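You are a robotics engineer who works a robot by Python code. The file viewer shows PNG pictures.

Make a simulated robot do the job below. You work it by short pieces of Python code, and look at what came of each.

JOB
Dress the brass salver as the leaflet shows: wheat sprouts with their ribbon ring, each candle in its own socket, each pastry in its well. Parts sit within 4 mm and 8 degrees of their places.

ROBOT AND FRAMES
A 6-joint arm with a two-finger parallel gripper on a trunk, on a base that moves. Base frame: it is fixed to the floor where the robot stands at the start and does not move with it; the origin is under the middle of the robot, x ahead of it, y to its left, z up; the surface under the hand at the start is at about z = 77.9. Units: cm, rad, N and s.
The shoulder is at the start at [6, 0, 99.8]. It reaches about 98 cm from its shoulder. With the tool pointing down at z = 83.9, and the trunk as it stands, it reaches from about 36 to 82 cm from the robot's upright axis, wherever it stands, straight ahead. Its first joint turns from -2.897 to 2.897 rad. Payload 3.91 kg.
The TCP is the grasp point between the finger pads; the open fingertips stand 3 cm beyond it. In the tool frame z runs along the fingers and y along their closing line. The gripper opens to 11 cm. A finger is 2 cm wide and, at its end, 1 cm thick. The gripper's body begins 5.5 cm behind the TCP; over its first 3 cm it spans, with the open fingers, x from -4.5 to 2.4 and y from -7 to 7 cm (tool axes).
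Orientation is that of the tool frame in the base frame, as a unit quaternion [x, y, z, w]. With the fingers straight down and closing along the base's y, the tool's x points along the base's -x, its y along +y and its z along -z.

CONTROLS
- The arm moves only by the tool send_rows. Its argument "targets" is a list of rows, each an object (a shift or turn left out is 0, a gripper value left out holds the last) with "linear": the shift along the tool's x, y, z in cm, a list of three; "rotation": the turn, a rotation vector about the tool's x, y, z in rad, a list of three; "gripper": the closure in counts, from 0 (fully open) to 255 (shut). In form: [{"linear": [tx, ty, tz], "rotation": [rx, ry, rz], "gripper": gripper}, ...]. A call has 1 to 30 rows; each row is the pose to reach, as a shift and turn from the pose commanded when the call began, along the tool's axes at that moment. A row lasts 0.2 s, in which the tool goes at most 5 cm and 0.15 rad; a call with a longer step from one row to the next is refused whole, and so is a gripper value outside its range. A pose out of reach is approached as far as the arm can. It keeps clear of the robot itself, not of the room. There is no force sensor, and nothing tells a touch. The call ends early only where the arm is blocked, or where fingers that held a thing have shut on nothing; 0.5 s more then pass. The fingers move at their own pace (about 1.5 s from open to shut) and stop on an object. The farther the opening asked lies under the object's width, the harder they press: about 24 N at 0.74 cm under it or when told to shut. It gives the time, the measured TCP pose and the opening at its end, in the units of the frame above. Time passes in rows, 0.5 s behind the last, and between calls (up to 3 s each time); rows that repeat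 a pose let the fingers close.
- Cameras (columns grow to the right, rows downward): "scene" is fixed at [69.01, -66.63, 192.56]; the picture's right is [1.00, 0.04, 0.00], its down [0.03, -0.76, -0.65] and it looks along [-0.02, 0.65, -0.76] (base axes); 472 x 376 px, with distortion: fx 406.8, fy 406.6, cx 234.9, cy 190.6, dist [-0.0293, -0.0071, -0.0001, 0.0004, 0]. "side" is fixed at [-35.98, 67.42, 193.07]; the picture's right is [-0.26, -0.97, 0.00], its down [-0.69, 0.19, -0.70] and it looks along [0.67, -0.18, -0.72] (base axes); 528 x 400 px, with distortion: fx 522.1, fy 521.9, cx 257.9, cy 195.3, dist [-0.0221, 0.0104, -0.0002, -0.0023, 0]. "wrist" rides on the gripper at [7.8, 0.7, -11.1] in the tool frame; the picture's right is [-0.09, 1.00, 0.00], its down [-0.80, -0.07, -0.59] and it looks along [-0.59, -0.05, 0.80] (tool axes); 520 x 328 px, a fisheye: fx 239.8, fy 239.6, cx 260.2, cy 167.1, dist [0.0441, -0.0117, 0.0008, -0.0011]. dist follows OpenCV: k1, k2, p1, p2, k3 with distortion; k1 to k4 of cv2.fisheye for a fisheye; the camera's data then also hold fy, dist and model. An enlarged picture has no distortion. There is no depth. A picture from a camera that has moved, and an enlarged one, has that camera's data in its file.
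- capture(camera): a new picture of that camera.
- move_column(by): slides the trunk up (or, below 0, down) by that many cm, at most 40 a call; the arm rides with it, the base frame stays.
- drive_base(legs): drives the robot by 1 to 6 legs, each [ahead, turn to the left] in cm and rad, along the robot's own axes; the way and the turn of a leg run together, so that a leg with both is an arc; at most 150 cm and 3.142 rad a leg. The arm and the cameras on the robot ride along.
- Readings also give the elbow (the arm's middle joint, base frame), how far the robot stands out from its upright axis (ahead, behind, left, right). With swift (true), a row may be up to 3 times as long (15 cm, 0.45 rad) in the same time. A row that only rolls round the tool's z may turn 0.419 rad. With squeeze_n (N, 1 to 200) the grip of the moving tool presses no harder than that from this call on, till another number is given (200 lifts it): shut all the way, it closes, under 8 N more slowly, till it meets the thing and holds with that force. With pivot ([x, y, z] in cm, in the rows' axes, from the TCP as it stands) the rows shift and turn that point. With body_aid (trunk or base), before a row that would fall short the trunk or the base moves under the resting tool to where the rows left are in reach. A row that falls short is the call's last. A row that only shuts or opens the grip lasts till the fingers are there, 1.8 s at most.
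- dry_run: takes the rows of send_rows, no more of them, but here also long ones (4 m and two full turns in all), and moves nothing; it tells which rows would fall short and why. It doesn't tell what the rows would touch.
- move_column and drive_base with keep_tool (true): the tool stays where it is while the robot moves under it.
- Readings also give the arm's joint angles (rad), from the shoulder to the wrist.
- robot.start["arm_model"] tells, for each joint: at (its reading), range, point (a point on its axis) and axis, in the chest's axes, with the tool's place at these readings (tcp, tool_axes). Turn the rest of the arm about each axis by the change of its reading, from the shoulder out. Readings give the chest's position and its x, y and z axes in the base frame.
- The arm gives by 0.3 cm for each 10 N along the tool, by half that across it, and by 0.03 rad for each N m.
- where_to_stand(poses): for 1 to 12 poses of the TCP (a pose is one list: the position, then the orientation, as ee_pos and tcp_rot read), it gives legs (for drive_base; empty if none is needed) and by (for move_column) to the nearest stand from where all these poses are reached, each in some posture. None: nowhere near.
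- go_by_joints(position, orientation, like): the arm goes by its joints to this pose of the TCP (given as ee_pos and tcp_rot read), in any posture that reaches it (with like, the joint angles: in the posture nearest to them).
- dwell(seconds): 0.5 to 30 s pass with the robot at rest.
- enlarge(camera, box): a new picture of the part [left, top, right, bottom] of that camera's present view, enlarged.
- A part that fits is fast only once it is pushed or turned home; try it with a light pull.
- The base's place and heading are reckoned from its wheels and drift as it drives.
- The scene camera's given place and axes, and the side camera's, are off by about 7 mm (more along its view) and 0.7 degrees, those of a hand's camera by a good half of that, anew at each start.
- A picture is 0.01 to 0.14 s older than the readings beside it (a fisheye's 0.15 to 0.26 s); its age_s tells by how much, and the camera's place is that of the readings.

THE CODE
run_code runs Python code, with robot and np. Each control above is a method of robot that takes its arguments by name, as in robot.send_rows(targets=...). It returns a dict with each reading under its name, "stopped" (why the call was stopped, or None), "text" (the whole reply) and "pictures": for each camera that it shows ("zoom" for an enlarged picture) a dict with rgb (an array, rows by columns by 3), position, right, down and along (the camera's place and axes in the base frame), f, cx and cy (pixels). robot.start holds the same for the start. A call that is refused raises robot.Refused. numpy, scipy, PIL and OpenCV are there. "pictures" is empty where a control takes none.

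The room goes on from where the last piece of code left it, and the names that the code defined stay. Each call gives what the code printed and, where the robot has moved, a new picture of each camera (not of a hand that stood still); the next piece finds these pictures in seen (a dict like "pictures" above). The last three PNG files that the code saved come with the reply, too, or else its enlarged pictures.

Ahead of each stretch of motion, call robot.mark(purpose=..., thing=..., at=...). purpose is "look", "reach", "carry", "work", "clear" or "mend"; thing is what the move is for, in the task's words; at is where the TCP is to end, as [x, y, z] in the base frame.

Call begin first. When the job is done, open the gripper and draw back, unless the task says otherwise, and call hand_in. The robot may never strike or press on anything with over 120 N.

Request:
begin()

```text
The code runs in /workdir/runs/start0.
time: 0.0
ee_pos: [28.28, 32.24, 110.17]
tcp_rot: [0.0, 1.0, 0.001, 0.0]
opening: 10.99
joint angles: [-0.967, -0.01, 0.0, 1.953, 0.0, 1.199, 0.967]
elbow: [8.11, 2.63, 139.98]
trunk travel left (down, up): [-42.3, 18.7]
robot x, y, heading: [-0.23, 0.17, -0.0]
stands out: [33.7, 26.0, 39.3, 26.3]
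chest position: [-0.01, -0.02, 100.64]
chest axes: [[1.0, 0.0, 0.0], [0.0, 1.0, -0.0001], [0.0, 0.0001, 1.0]]
at 0 s; pictures: scene, wrist, side
```

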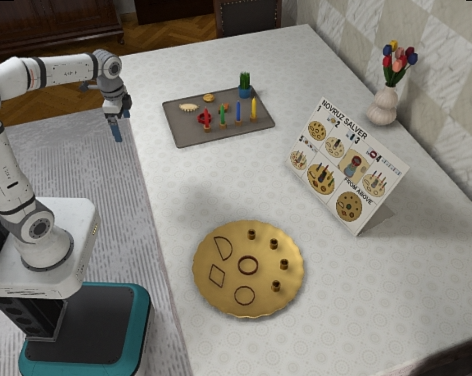

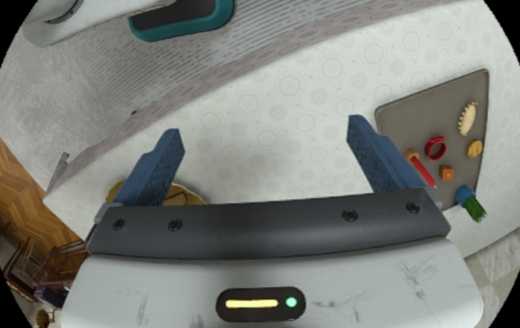

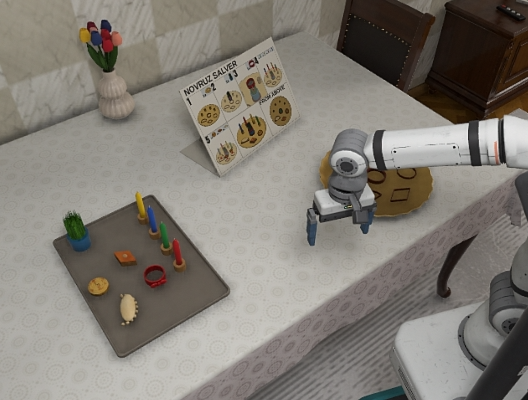

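```python
from PIL import Image
import cv2
print(robot.start.keys())
print(robot.start['arm_model'])
def enl(cam, box, name=None):
    r = robot.enlarge(camera=cam, box=box)
    p = r['pictures']['zoom']
    if name: Image.fromarray(p['rgb']).save(name+'.png')
    return p
a=enl('side',[170,30,310,180],'leaf_side')
b=enl('scene',[280,95,420,240],'leaf_scene')
print({k:(v if k!='rgb' else v.shape) for k,v in a.items()})
print({k:(v if k!='rgb' else v.shape) for k,v in b.items()})
```

```text
dict_keys(['stopped', 'text', 'time', 'ee_pos', 'tcp_rot', 'opening', 'joint angles', 'elbow', 'trunk travel left (down, up)', 'robot x, y, heading', 'stands out', 'chest position', 'chest axes', 'pictures', 'arm_model'])
{'at': [-0.96691, -0.00977, 0.0, 1.95233, 0.0, 1.19904, 0.96674], 'range': [[-2.86234, 2.86234], [-1.46608, 2.05949], [0.0, 0.0], [0.03491, 2.56563], [-2.86234, 2.86234], [-2.00713, 2.00713], [-3.00197, 3.00197]], 'point': [[6.0, 0.0, -16.78], [6.0, -0.01, -0.78], [5.93, -0.1, 11.21], [7.92, 2.78, 39.25], [14.97, 12.99, 38.47], [28.28, 32.29, 29.33], [28.28, 32.29, 22.33]], 'axis': [[0.0, 0.0001, -1.0], [-0.8231, 0.5679, 0.0], [0.0, 0.0, 0.0], [-0.8231, 0.5679, 0.0], [0.5291, 0.7669, -0.3633], [-0.8231, 0.5679, 0.0], [0.0, 0.0, -1.0]], 'slides': [False, False, False, False, False, False, False], 'tcp': [28.28, 32.29, 8.83], 'tool_axes': [[-1.0, -0.0001, 0.0], [-0.0001, 1.0, 0.0], [0.0, 0.0, -1.0]]}
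{'position': array([-35.98,  67.42, 193.07]), 'right': array([-0.2615, -0.9652,  0.    ]), 'down': array([-0.6914,  0.1873, -0.6977]), 'along': array([ 0.6735, -0.1824, -0.7164]), 'f': 1385.0, 'cx': 311.1, 'cy': 439.6, 'age_s': 0.035, 'rgb': (399, 528, 3)}
{'position': array([ 69.01, -66.63, 192.56]), 'right': array([0.9994, 0.0351, 0.    ]), 'down': array([ 0.0266, -0.7587, -0.6508]), 'along': array([-0.0228,  0.6504, -0.7592]), 'f': 1047.0, 'cx': -62.2, 'cy': 248.1, 'age_s': 0.032, 'rgb': (376, 472, 3)}
at 0 s; pictures: leaf_side.png, leaf_scene.png
```

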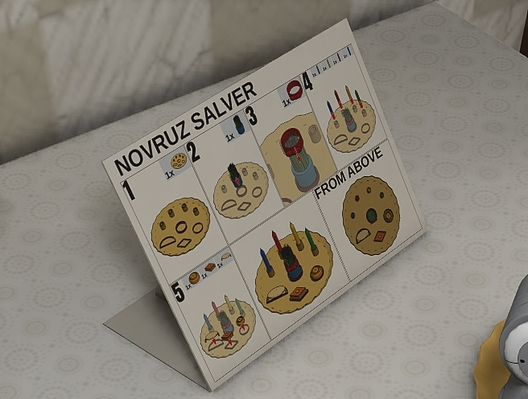

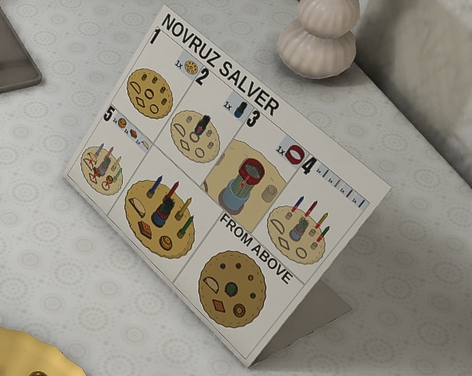

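```python
def big(p,s=2):
    return cv2.resize(p['rgb'],None,fx=s,fy=s,interpolation=cv2.INTER_CUBIC)
def save(im,name): Image.fromarray(im).save(name+'.png')
a=enl('side',[228,105,278,153]); save(big(a),'l1')
b=enl('scene',[303,155,365,225]); save(big(b),'l2')
c=enl('scene',[335,145,395,205]); save(big(c),'l3')
print(a['f'],b['f'],c['f'])
```

```text
4328.8 2178.5 2538.2
at 0 s; pictures: l1.png, l2.png, l3.png
```

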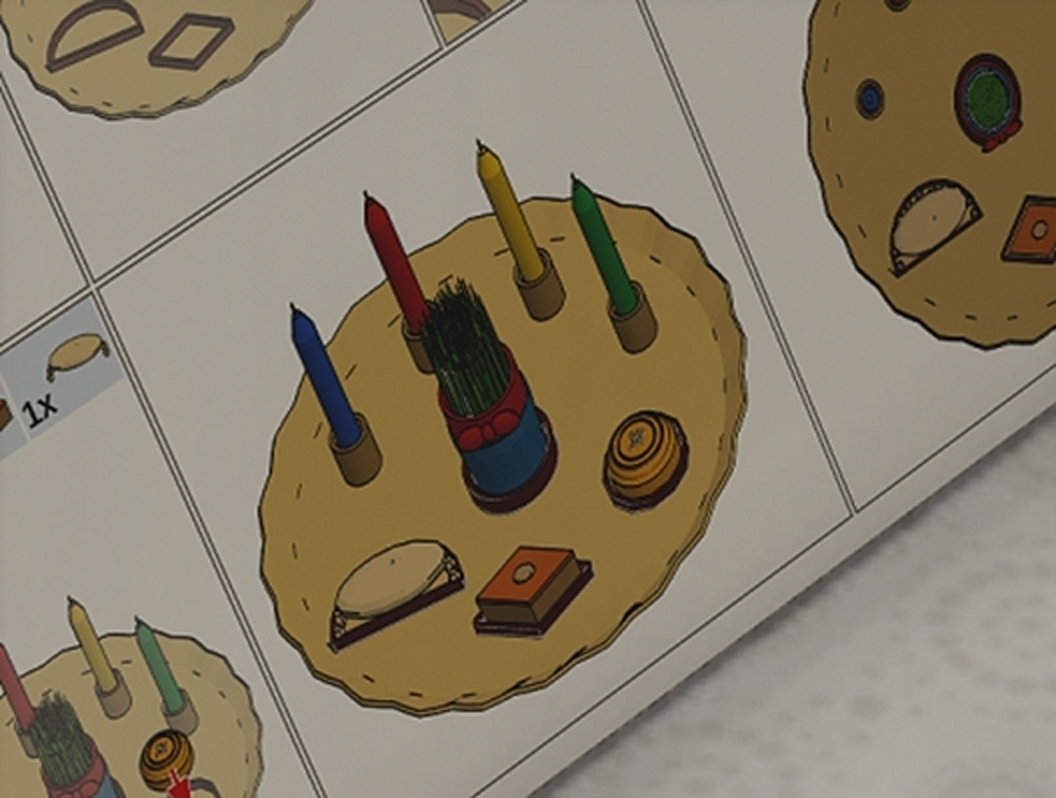

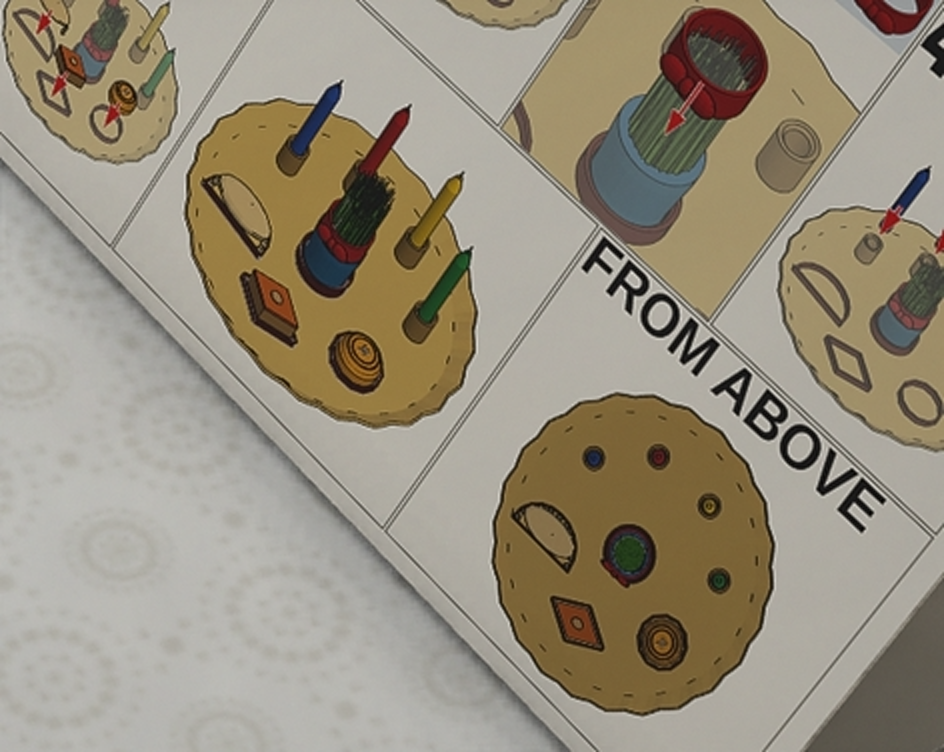

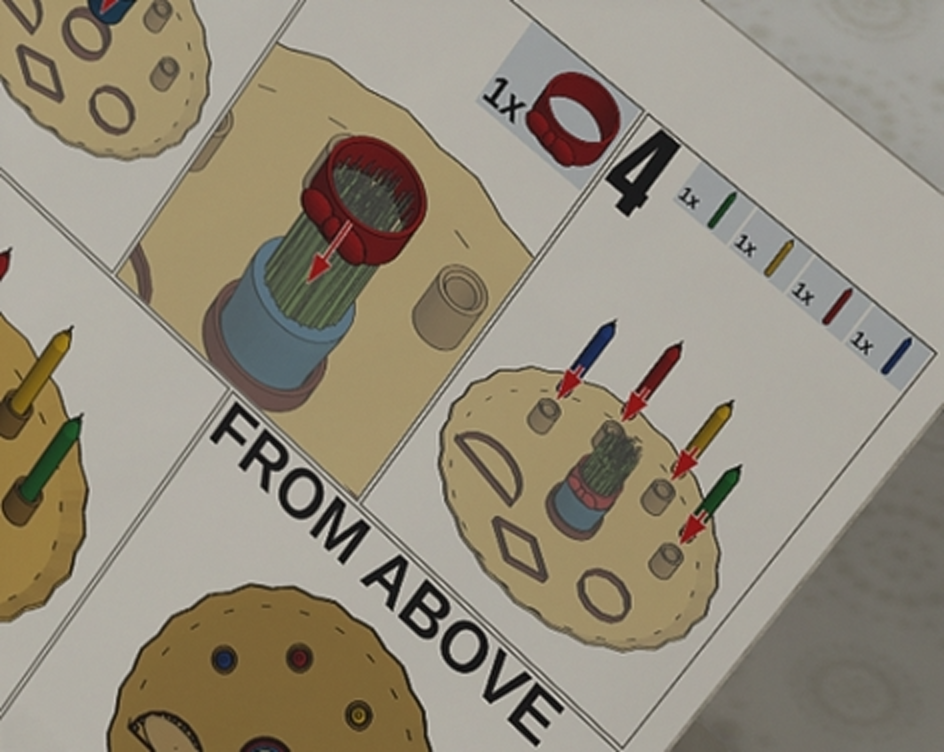

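```python
S1=enl('scene',[185,212,311,325]); save(big(S1),'s1')
T1=enl('scene',[160,65,280,150]); save(big(T1),'t1')
T2=enl('side',[50,185,210,335]); save(big(T2),'t2')
```

```text
at 0 s; pictures: s1.png, t1.png, t2.png
```

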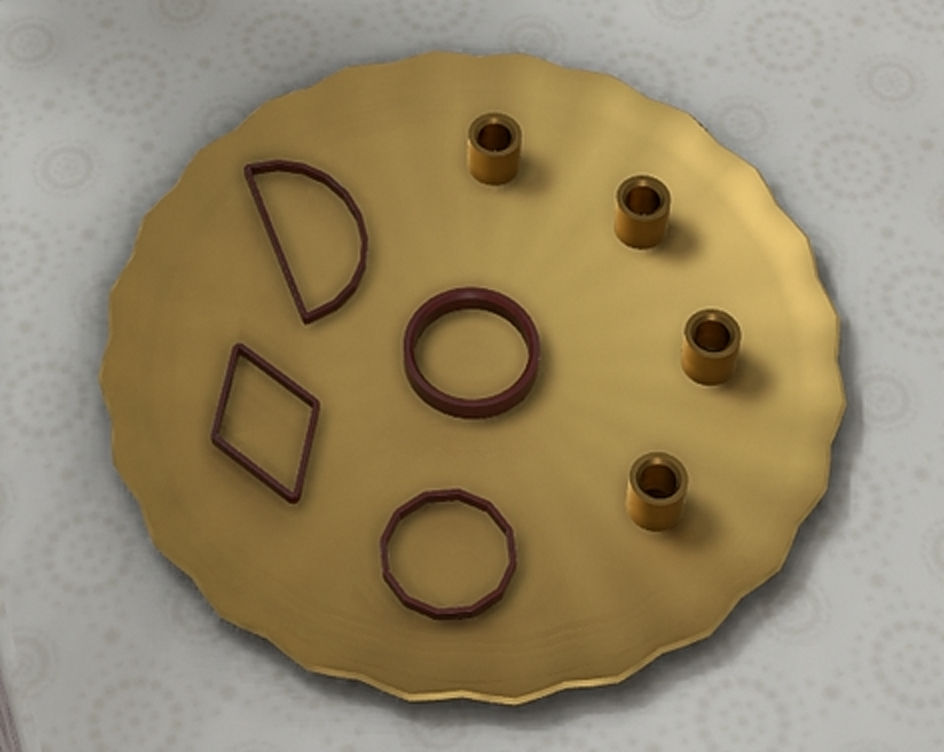

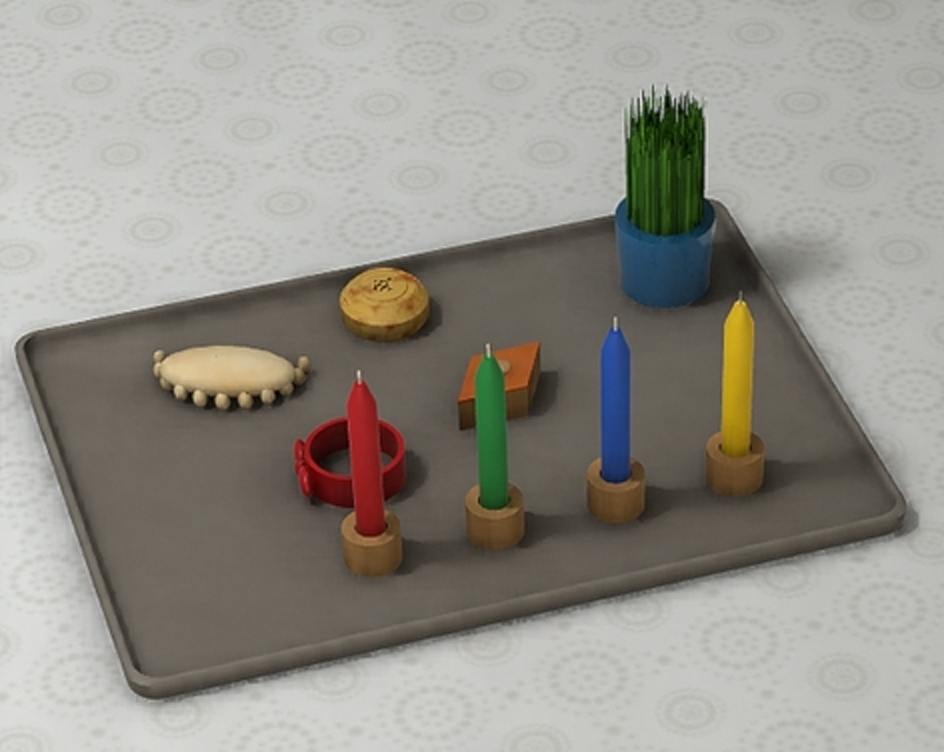

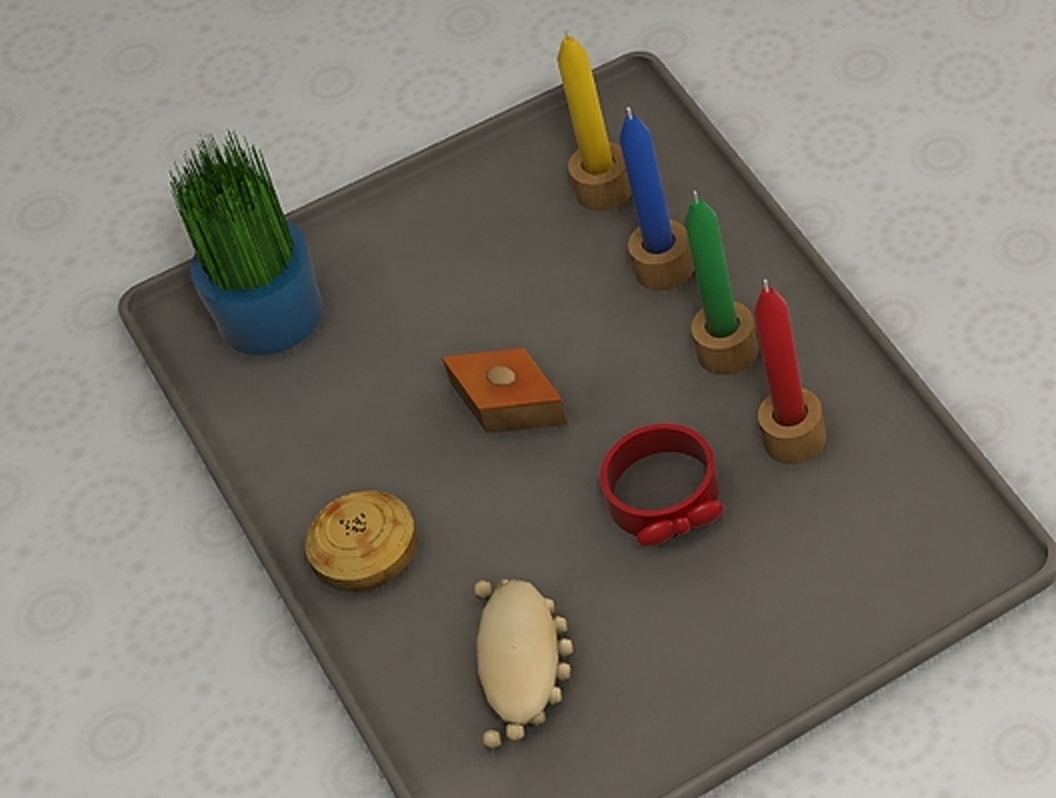

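```python
import pickle
LA=enl('scene',[328,185,370,228]); save(big(LA),'l1')
LB=enl('side',[262,90,300,132]); save(big(LB),'l2')
LC=enl('side',[185,50,265,170]); save(big(LC),'l3')
print(LA['f'],LB['f'])
```

```text
3550.5 4949.7
at 0 s; pictures: l1.png, l2.png, l3.png
```

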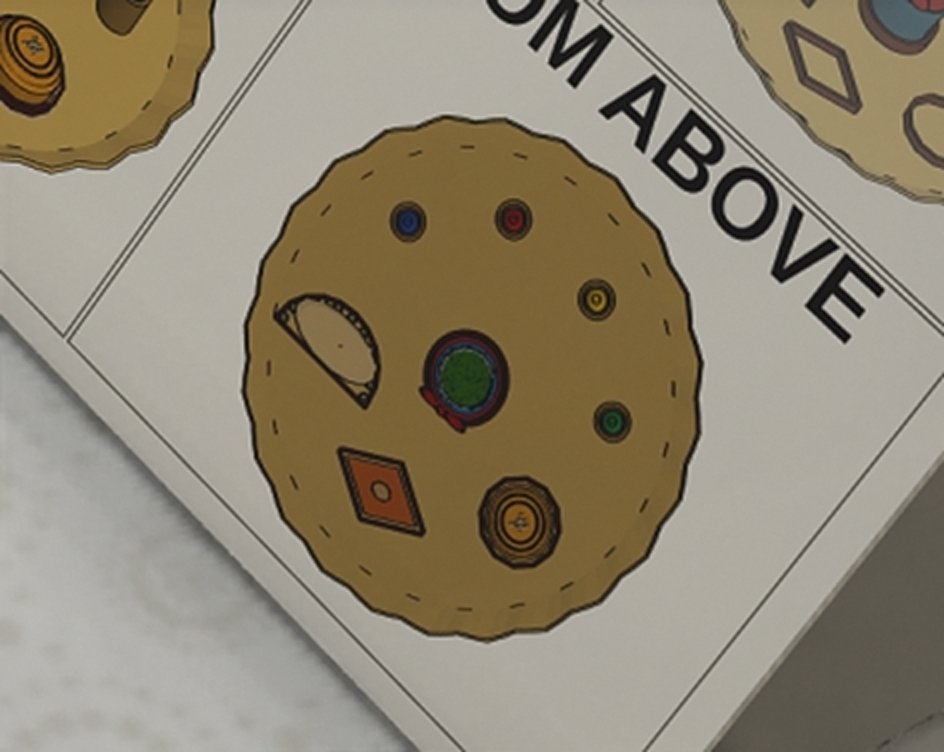

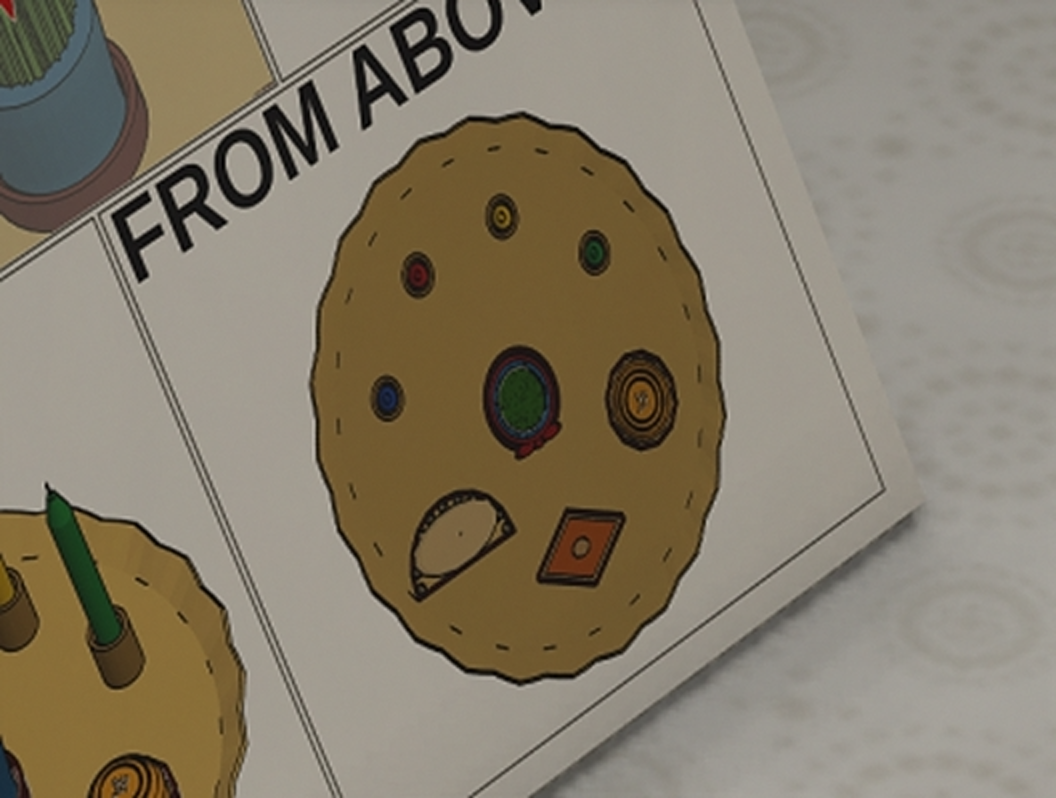

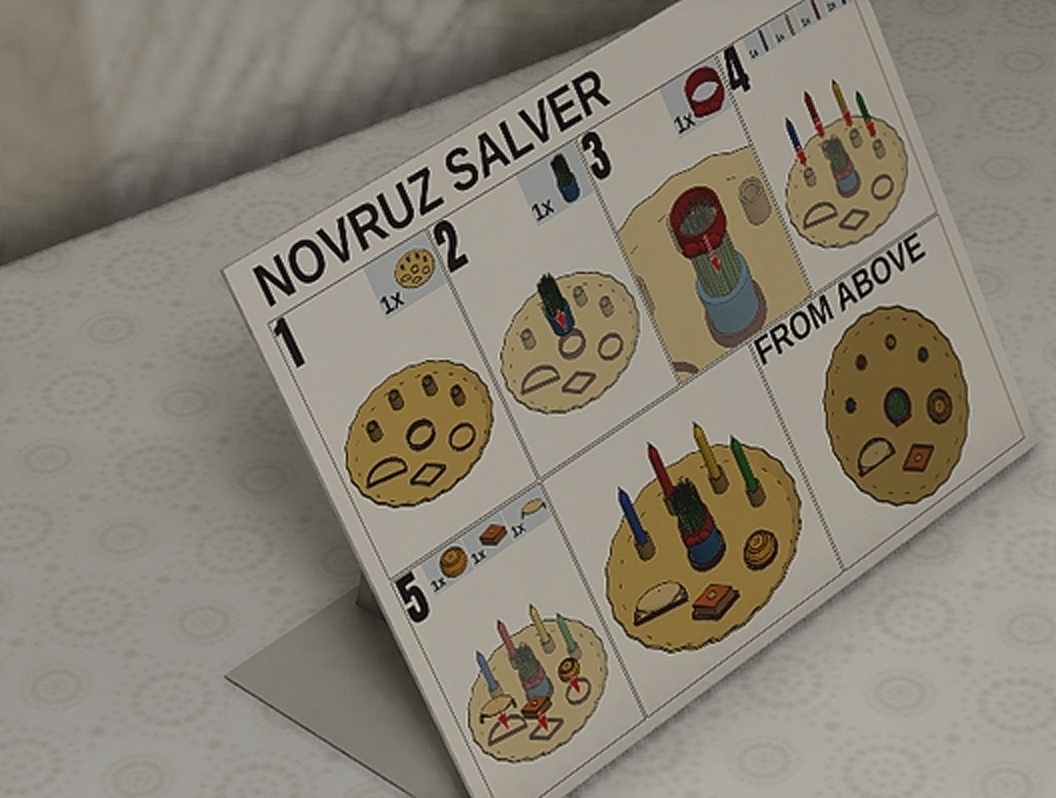

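```python
from scipy.spatial.transform import Rotation as Rot
from scipy.optimize import least_squares
np.set_printoptions(precision=3,suppress=True)
def Rc(p): return np.array([p['right'],p['down'],p['along']])
def proj(p,X):
    X=np.atleast_2d(X).astype(float); q=(X-p['position'])@Rc(p).T
    return np.c_[p['f']*q[:,0]/q[:,2]+p['cx'],p['f']*q[:,1]/q[:,2]+p['cy']]
def ray(p,uv):
    d=np.array([(uv[0]-p['cx'])/p['f'],(uv[1]-p['cy'])/p['f'],1.])@Rc(p); return d/np.linalg.norm(d)
def onz(p,uv,z):
    d=ray(p,uv); return p['position']+d*(z-p['position'][2])/d[2]
def tri(obs):
    A=np.zeros((3,3));b=np.zeros(3)
    for p,uv in obs:
        d=ray(p,uv);M=np.eye(3)-np.outer(d,d);A+=M;b+=M@p['position']
    X=np.linalg.solve(A,b)
    return X,[np.linalg.norm(np.cross(X-p['position'],ray(p,uv))) for p,uv in obs]
def u2(x,y,s=2): return np.array([(x+.5)/s-.5,(y+.5)/s-.5])
G1=enl('scene',[85,85,155,150]); save(big(G1),'g1')
G2=enl('side',[296,180,388,250]); save(big(G2),'g2')
S2=enl('side',[330,140,440,225]); save(big(S2),'s2')
print({k:(v if k!='rgb' else v.shape) for k,v in robot.start['pictures']['wrist'].items()})
print({k:(v if k!='rgb' else v.shape) for k,v in robot.start['pictures']['scene'].items()})
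for s in (1,-1):
    X=np.array(robot.start['ee_pos'])+[0,s*6,-3]
    print(proj(G1,X)*2,proj(G2,X)*2)
for n,a_,b_ in [('red',(359,371),(766,280)),('green',(488,344),(696,191)),('blue',(615,317),(629,107)),('yellow',(741,292),(567,32)),('goghal',(382,285),(353,524)),('pakh',(541,342),(442,355)),('pakh2',(459,400),(562,401))]:
    print(n,tri([(T1,u2(*a_)),(T2,u2(*b_))]))
```

```text
{'position': array([ 20.42,  33.01, 121.47]), 'right': array([0.088, 0.996, 0.001]), 'down': array([ 0.801, -0.072,  0.594]), 'along': array([ 0.591, -0.051, -0.805]), 'f': 239.8, 'cx': 260.2, 'cy': 167.1, 'fy': 239.6, 'dist': array([ 0.044, -0.012,  0.001, -0.001]), 'model': 'fisheye', 'age_s': 0.155, 'rgb': (328, 520, 3)}
{'position': array([ 69.01, -66.63, 192.56]), 'right': array([0.999, 0.035, 0.   ]), 'down': array([ 0.027, -0.759, -0.651]), 'along': array([-0.023,  0.65 , -0.759]), 'f': 406.8, 'cx': 234.9, 'cy': 190.6, 'fy': 406.6, 'dist': array([-0.029, -0.007, -0.   ,  0.   ,  0.   ]), 'model': 'radial', 'age_s': 0.032, 'rgb': (376, 472, 3)}
[[506.654 345.543]] [[181.399 715.488]]
[[411.358 628.053]] [[781.659 586.146]]
red (array([52.346, 65.722, 89.676]), [np.float64(0.15751505422041343), np.float64(0.1575150542204315)])
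green (array([58.898, 68.187, 89.709]), [np.float64(0.13288845319913595), np.float64(0.13288845319913503)])
blue (array([65.457, 70.697, 89.74 ]), [np.float64(0.10767560861127135), np.float64(0.10767560861126917)])
yellow (array([72.023, 73.236, 89.553]), [np.float64(0.18492795928757294), np.float64(0.18492795928756373)])
goghal (array([51.31 , 87.63 , 78.961]), [np.float64(0.1543302481069508), np.float64(0.1543302481069422)])
pakh (array([60.878, 82.591, 78.942]), [np.float64(0.1479591375821372), np.float64(0.14795913758213788)])
pakh2 (array([56.398, 76.954, 78.949]), [np.float64(0.29585324682039155), np.float64(0.29585324682038877)])
at 0 s; pictures: g1.png, g2.png, s2.png
```

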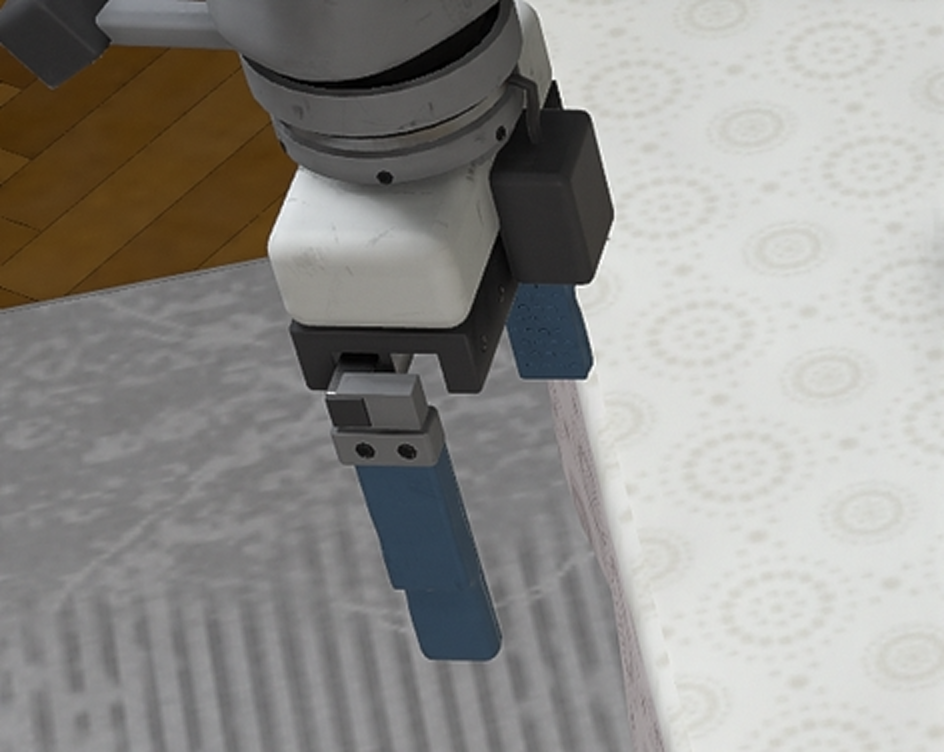

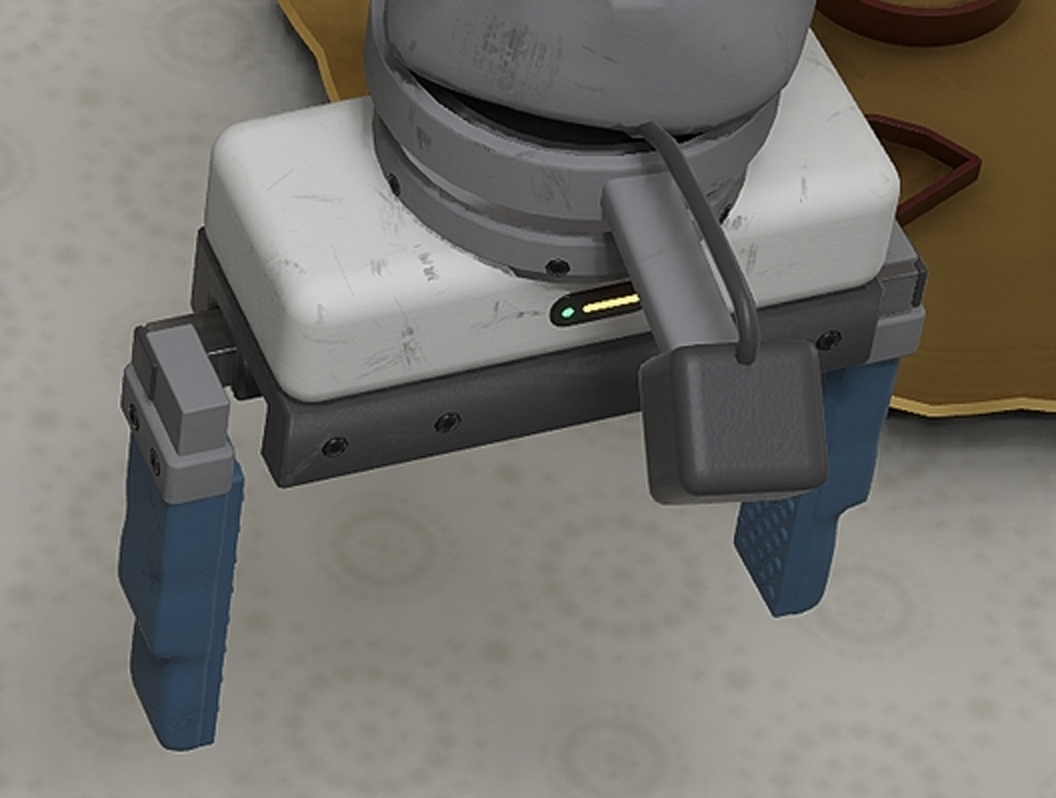

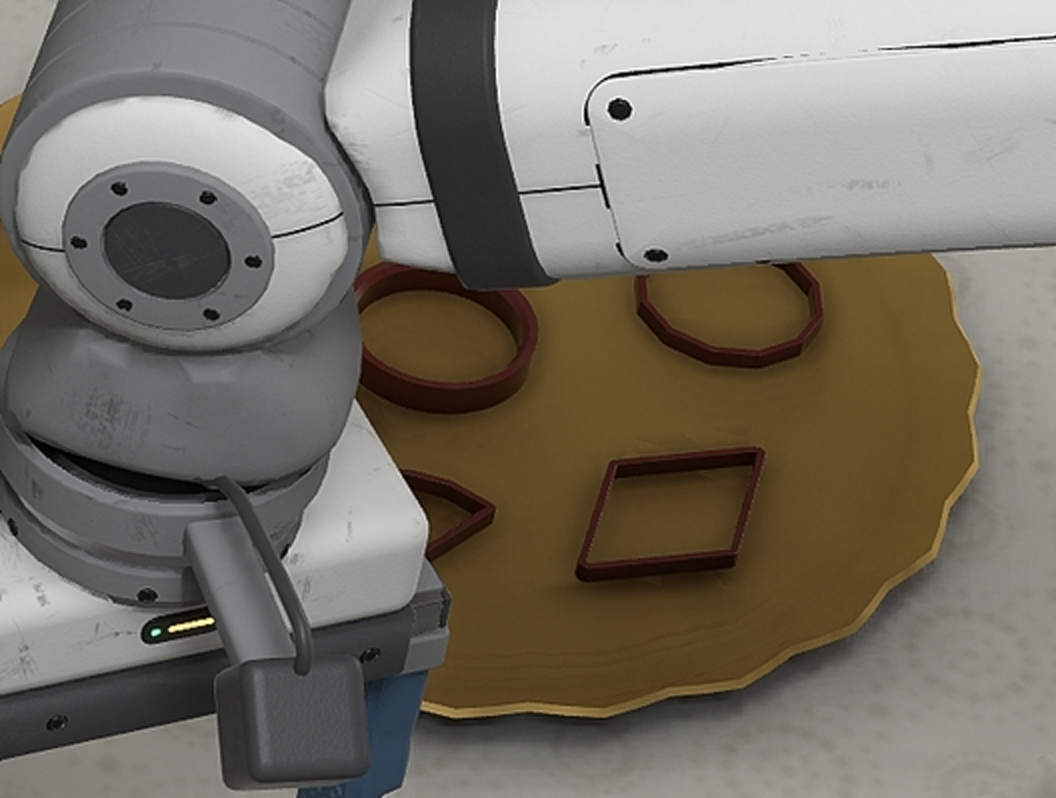

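```python
FS=enl('scene',[0,0,472,376]); FD=enl('side',[0,0,528,400])
save(big(FS),'fs'); save(big(FD),'fd')
for n,a_,b_ in [('dia1',(238,346),(581,566)),('dia2',(317,404),(612,463)),('dia3',(297,497),(762,450)),('dia4',(214,436),(735,553)),('cres',(307,318),(492,509))]:
    print(n,tri([(S1,u2(*a_)),(S2,u2(*b_))]))
print('center',onz(S1,u2(472,348),78.5))
for uv in [(494,133),(643,196),(713,331),(659,476)]: print(onz(S1,u2(*uv),80.5))
print('pot',tri([(T1,u2(666,215)),(T2,u2(250,262))]))
print('ring',tri([(T1,u2(355,445)),(T2,u2(659,470))]))
print('shek',tri([(T1,u2(228,368)),(T2,u2(517,650))]))
def topview(p,z,x0,x1,y0,y1,res):
    xs=np.arange(x0,x1,res); ys=np.arange(y1,y0,-res)
    X,Y=np.meshgrid(xs,ys); uv=proj(p,np.c_[X.ravel(),Y.ravel(),np.full(X.size,z)]).astype(np.float32)
    return cv2.remap(p['rgb'],uv[:,0].reshape(X.shape),uv[:,1].reshape(X.shape),cv2.INTER_CUBIC)
im=topview(FS,77.9,-20,150,-50,130,0.2)
for x in range(-20,150,10): cv2.line(im,(int((x+20)/.2),0),(int((x+20)/.2),900),(255,0,0) if x==0 else (90,90,160),1); cv2.putText(im,str(x),(int((x+20)/.2),12),0,.4,(255,255,0))
for y in range(-50,130,10): cv2.line(im,(0,int((130-y)/.2)),(850,int((130-y)/.2)),(255,0,0) if y==0 else (90,90,160),1); cv2.putText(im,str(y),(0,int((130-y)/.2)),0,.4,(255,255,0))
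save(im,'top')
```

```text
dia1 (array([59.416, -0.223, 78.383]), [np.float64(0.20201531619079546), np.float64(0.20201531619078192)])
dia2 (array([63.414, -3.242, 78.44 ]), [np.float64(0.17516381929631686), np.float64(0.1751638192963151)])
dia3 (array([62.673, -8.219, 78.536]), [np.float64(0.2649262187484899), np.float64(0.26492621874847366)])
dia4 (array([58.59 , -5.206, 78.516]), [np.float64(0.26489682566365774), np.float64(0.2648968256636716)])
cres (array([62.641,  1.454, 78.329]), [np.float64(0.23024277632800558), np.float64(0.23024277632801515)])
center [70.864  0.147 78.5  ]
[71.766 11.36  80.5  ]
[79.166  7.843 80.5  ]
[82.289  0.302 80.5  ]
[79.483 -7.403 80.5  ]
pot (array([67.81 , 91.58 , 81.379]), [np.float64(0.22700930382159804), np.float64(0.2270093038215753)])
ring (array([50.824, 72.731, 78.953]), [np.float64(0.3479001495645009), np.float64(0.34790014956451737)])
shek (array([42.8  , 80.696, 77.921]), [np.float64(0.31376456908982153), np.float64(0.313764569089813)])
at 0 s; pictures: fs.png, fd.png, top.png
```

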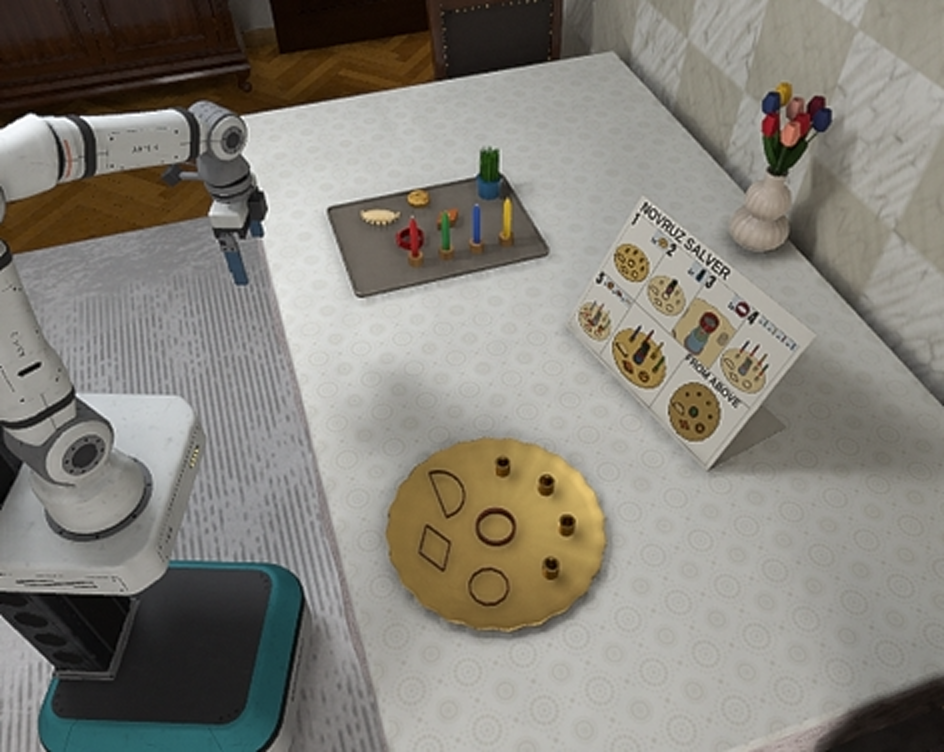

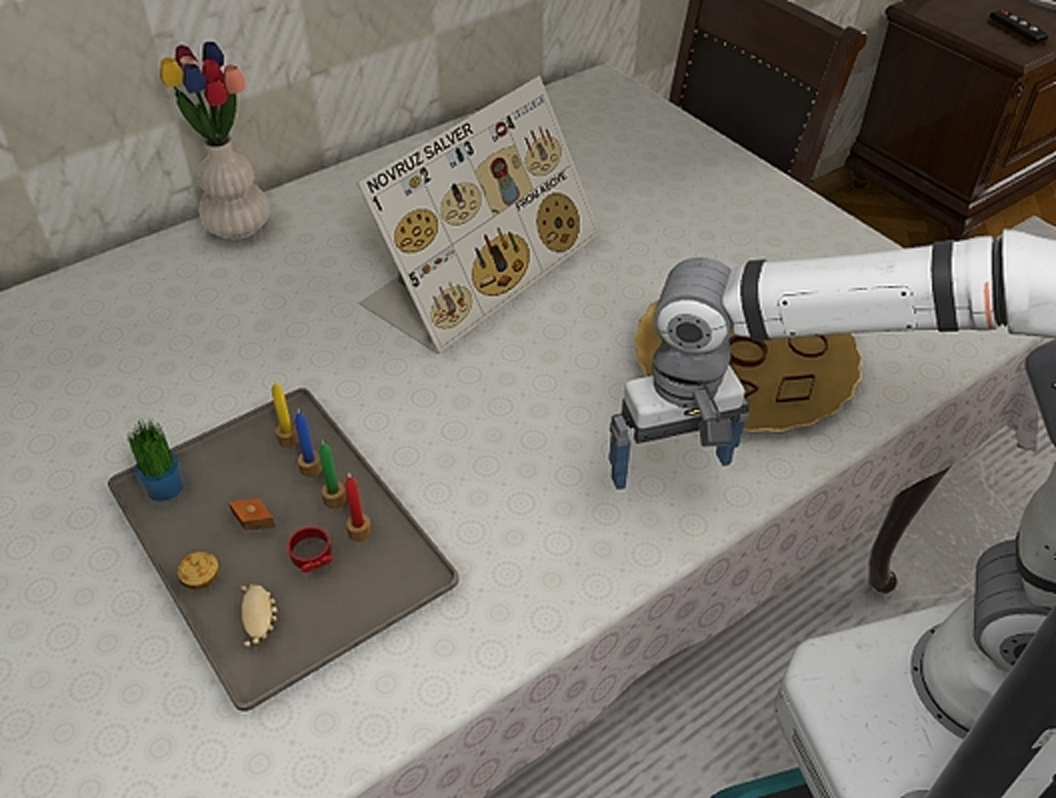

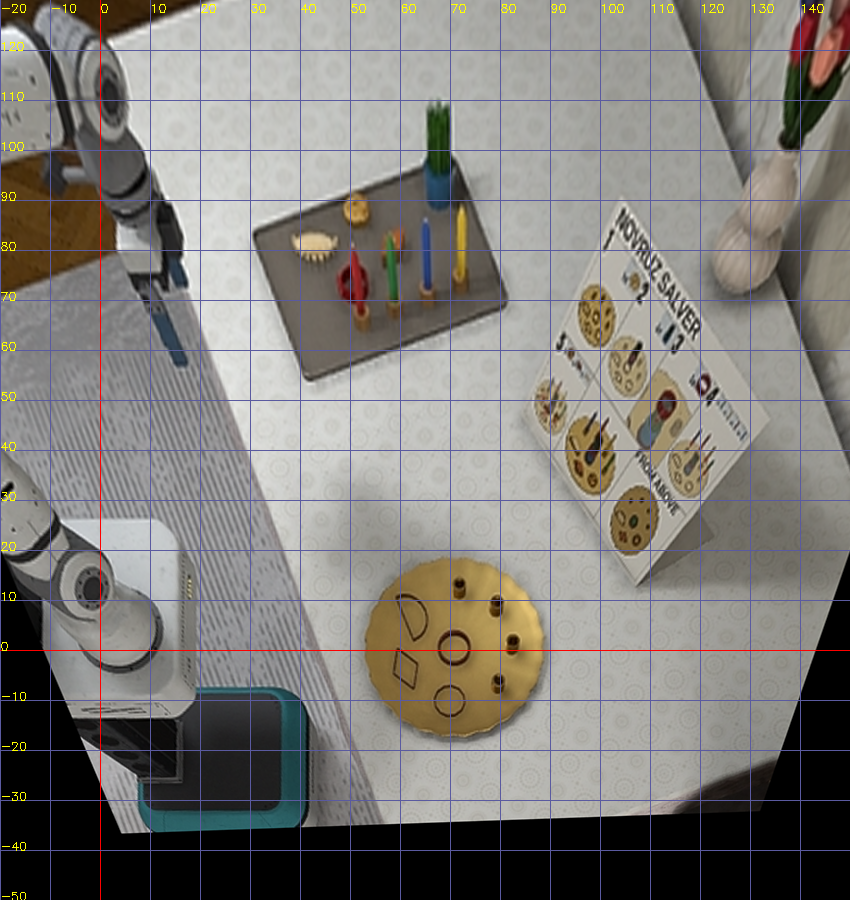

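```python
P0=robot.start['pictures']
def projraw(p,X):
    X=np.atleast_2d(X).astype(float); q=(X-p['position'])@Rc(p).T
    K=np.array([[p['f'],0,p['cx']],[0,p.get('fy',p['f']),p['cy']],[0,0,1]])
    if p.get('model')=='fisheye':
        r=np.hypot(q[:,0],q[:,1]); th=np.arctan2(r,q[:,2]); k=p['dist']
        td=th*(1+k[0]*th**2+k[1]*th**4+k[2]*th**6+k[3]*th**8)
        return np.c_[K[0,0]*td*q[:,0]/np.maximum(r,1e-9)+K[0,2],K[1,1]*td*q[:,1]/np.maximum(r,1e-9)+K[1,2]]
    return cv2.projectPoints(q,np.zeros(3),np.zeros(3),K,np.array(p.get('dist',np.zeros(5))))[0][:,0]
def zoomat(cam,X,z=6,base=None):
    p=base or P0[cam]; u,v=projraw(p,X)[0]; H,W=p['rgb'].shape[:2]; w,h=W/z/2,H/z/2
    u=min(max(u,w),W-w); v=min(max(v,h),H-h)
    return enl(cam,[int(round(u-w)),int(round(v-h)),int(round(u+w)),int(round(v+h))])
Z={}
for n,X in dict(pot=[66,85,82],cand=[61,69,83],past=[49,79,78]).items():
    for c in ('scene','side'): Z[n,c]=zoomat(c,X)
Z['pot','side']=zoomat('side',[67.8,91.6,82]); Z['pakh','side']=zoomat('side',[55,76,78]); Z['past','side']=zoomat('side',[46,84,78])
Z['cand1','side']=zoomat('side',[69,72,83]);Z['cand2','side']=zoomat('side',[55,67,83])
Z['wells','scene']=zoomat('scene',[64,-0.5,78],5); Z['socks','scene']=zoomat('scene',[77,2,79],5.5)
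save(big(Z['pot','scene']),'a');save(big(Z['pot','side']),'b');save(big(Z['past','scene']),'c')
```

```text
at 0 s; pictures: a.png, b.png, c.png
```

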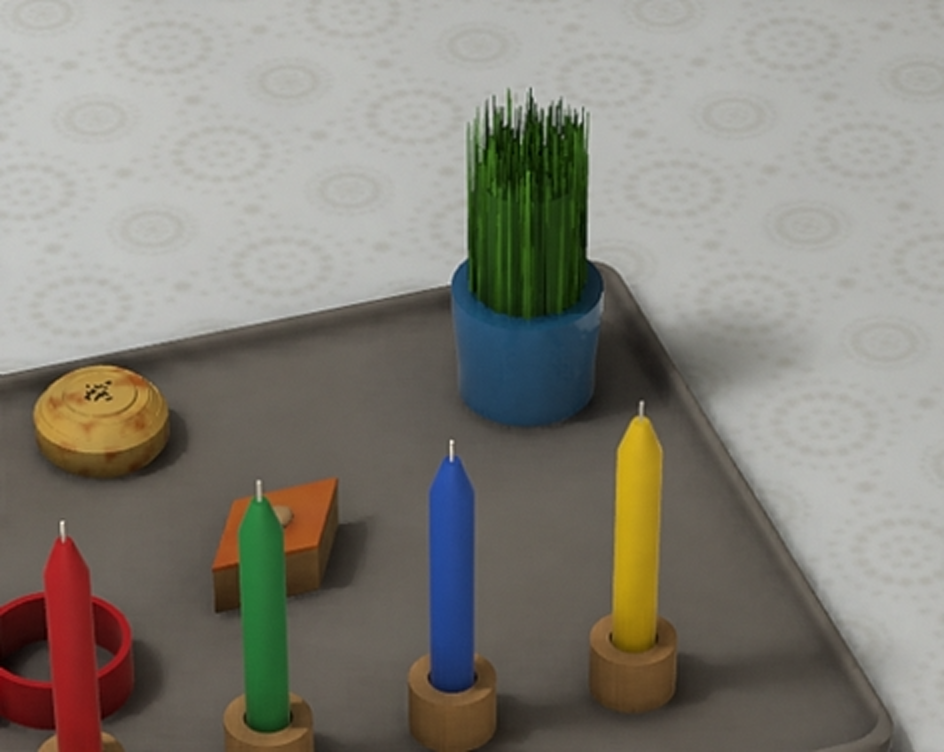

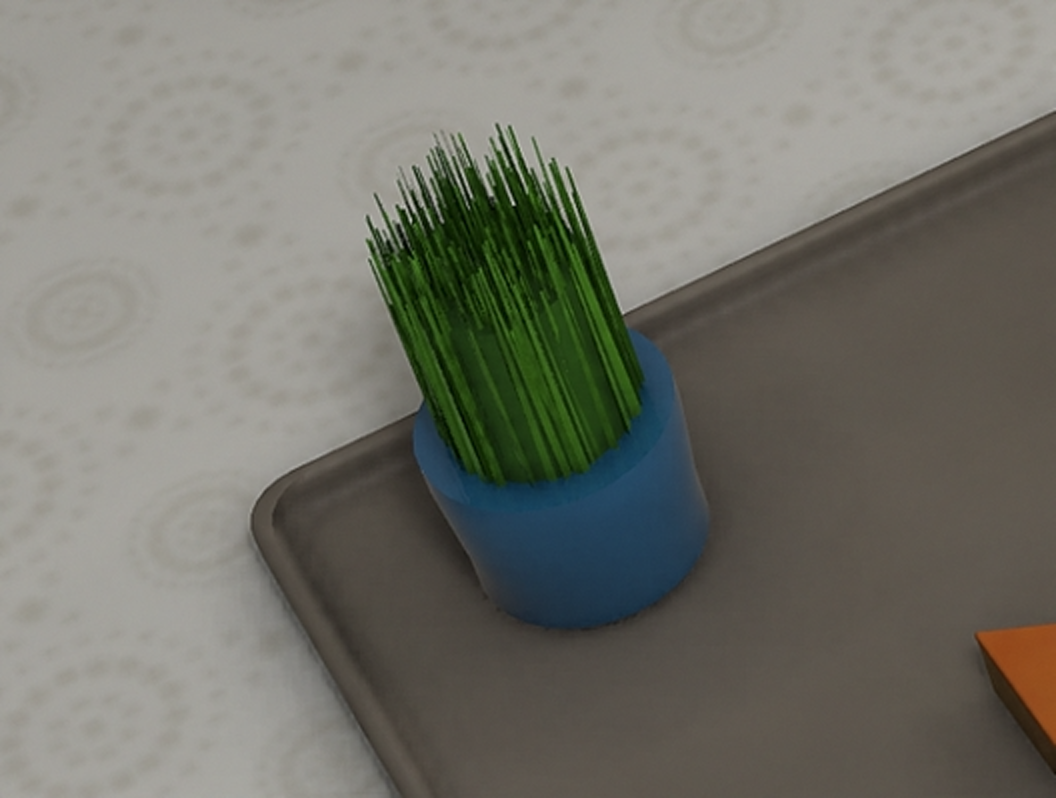

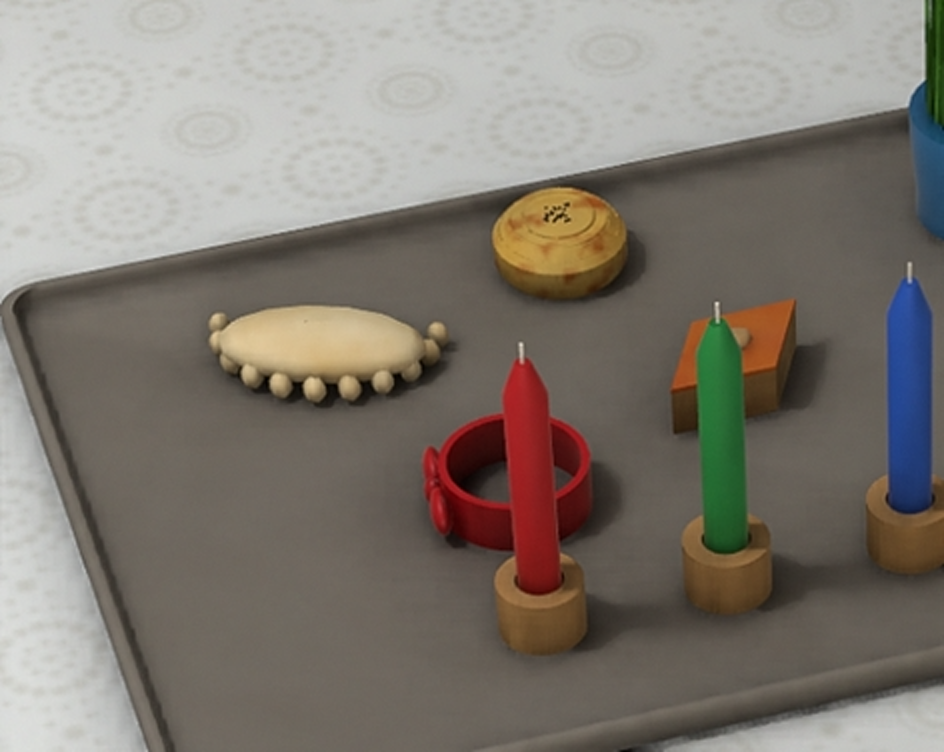

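```python
save(big(Z['past','side']),'a');save(big(Z['pakh','side']),'b')
W0=enl('wrist',[400,90,510,230]); save(big(W0),'c')
```

```text
at 0 s; pictures: a.png, b.png, c.png
```

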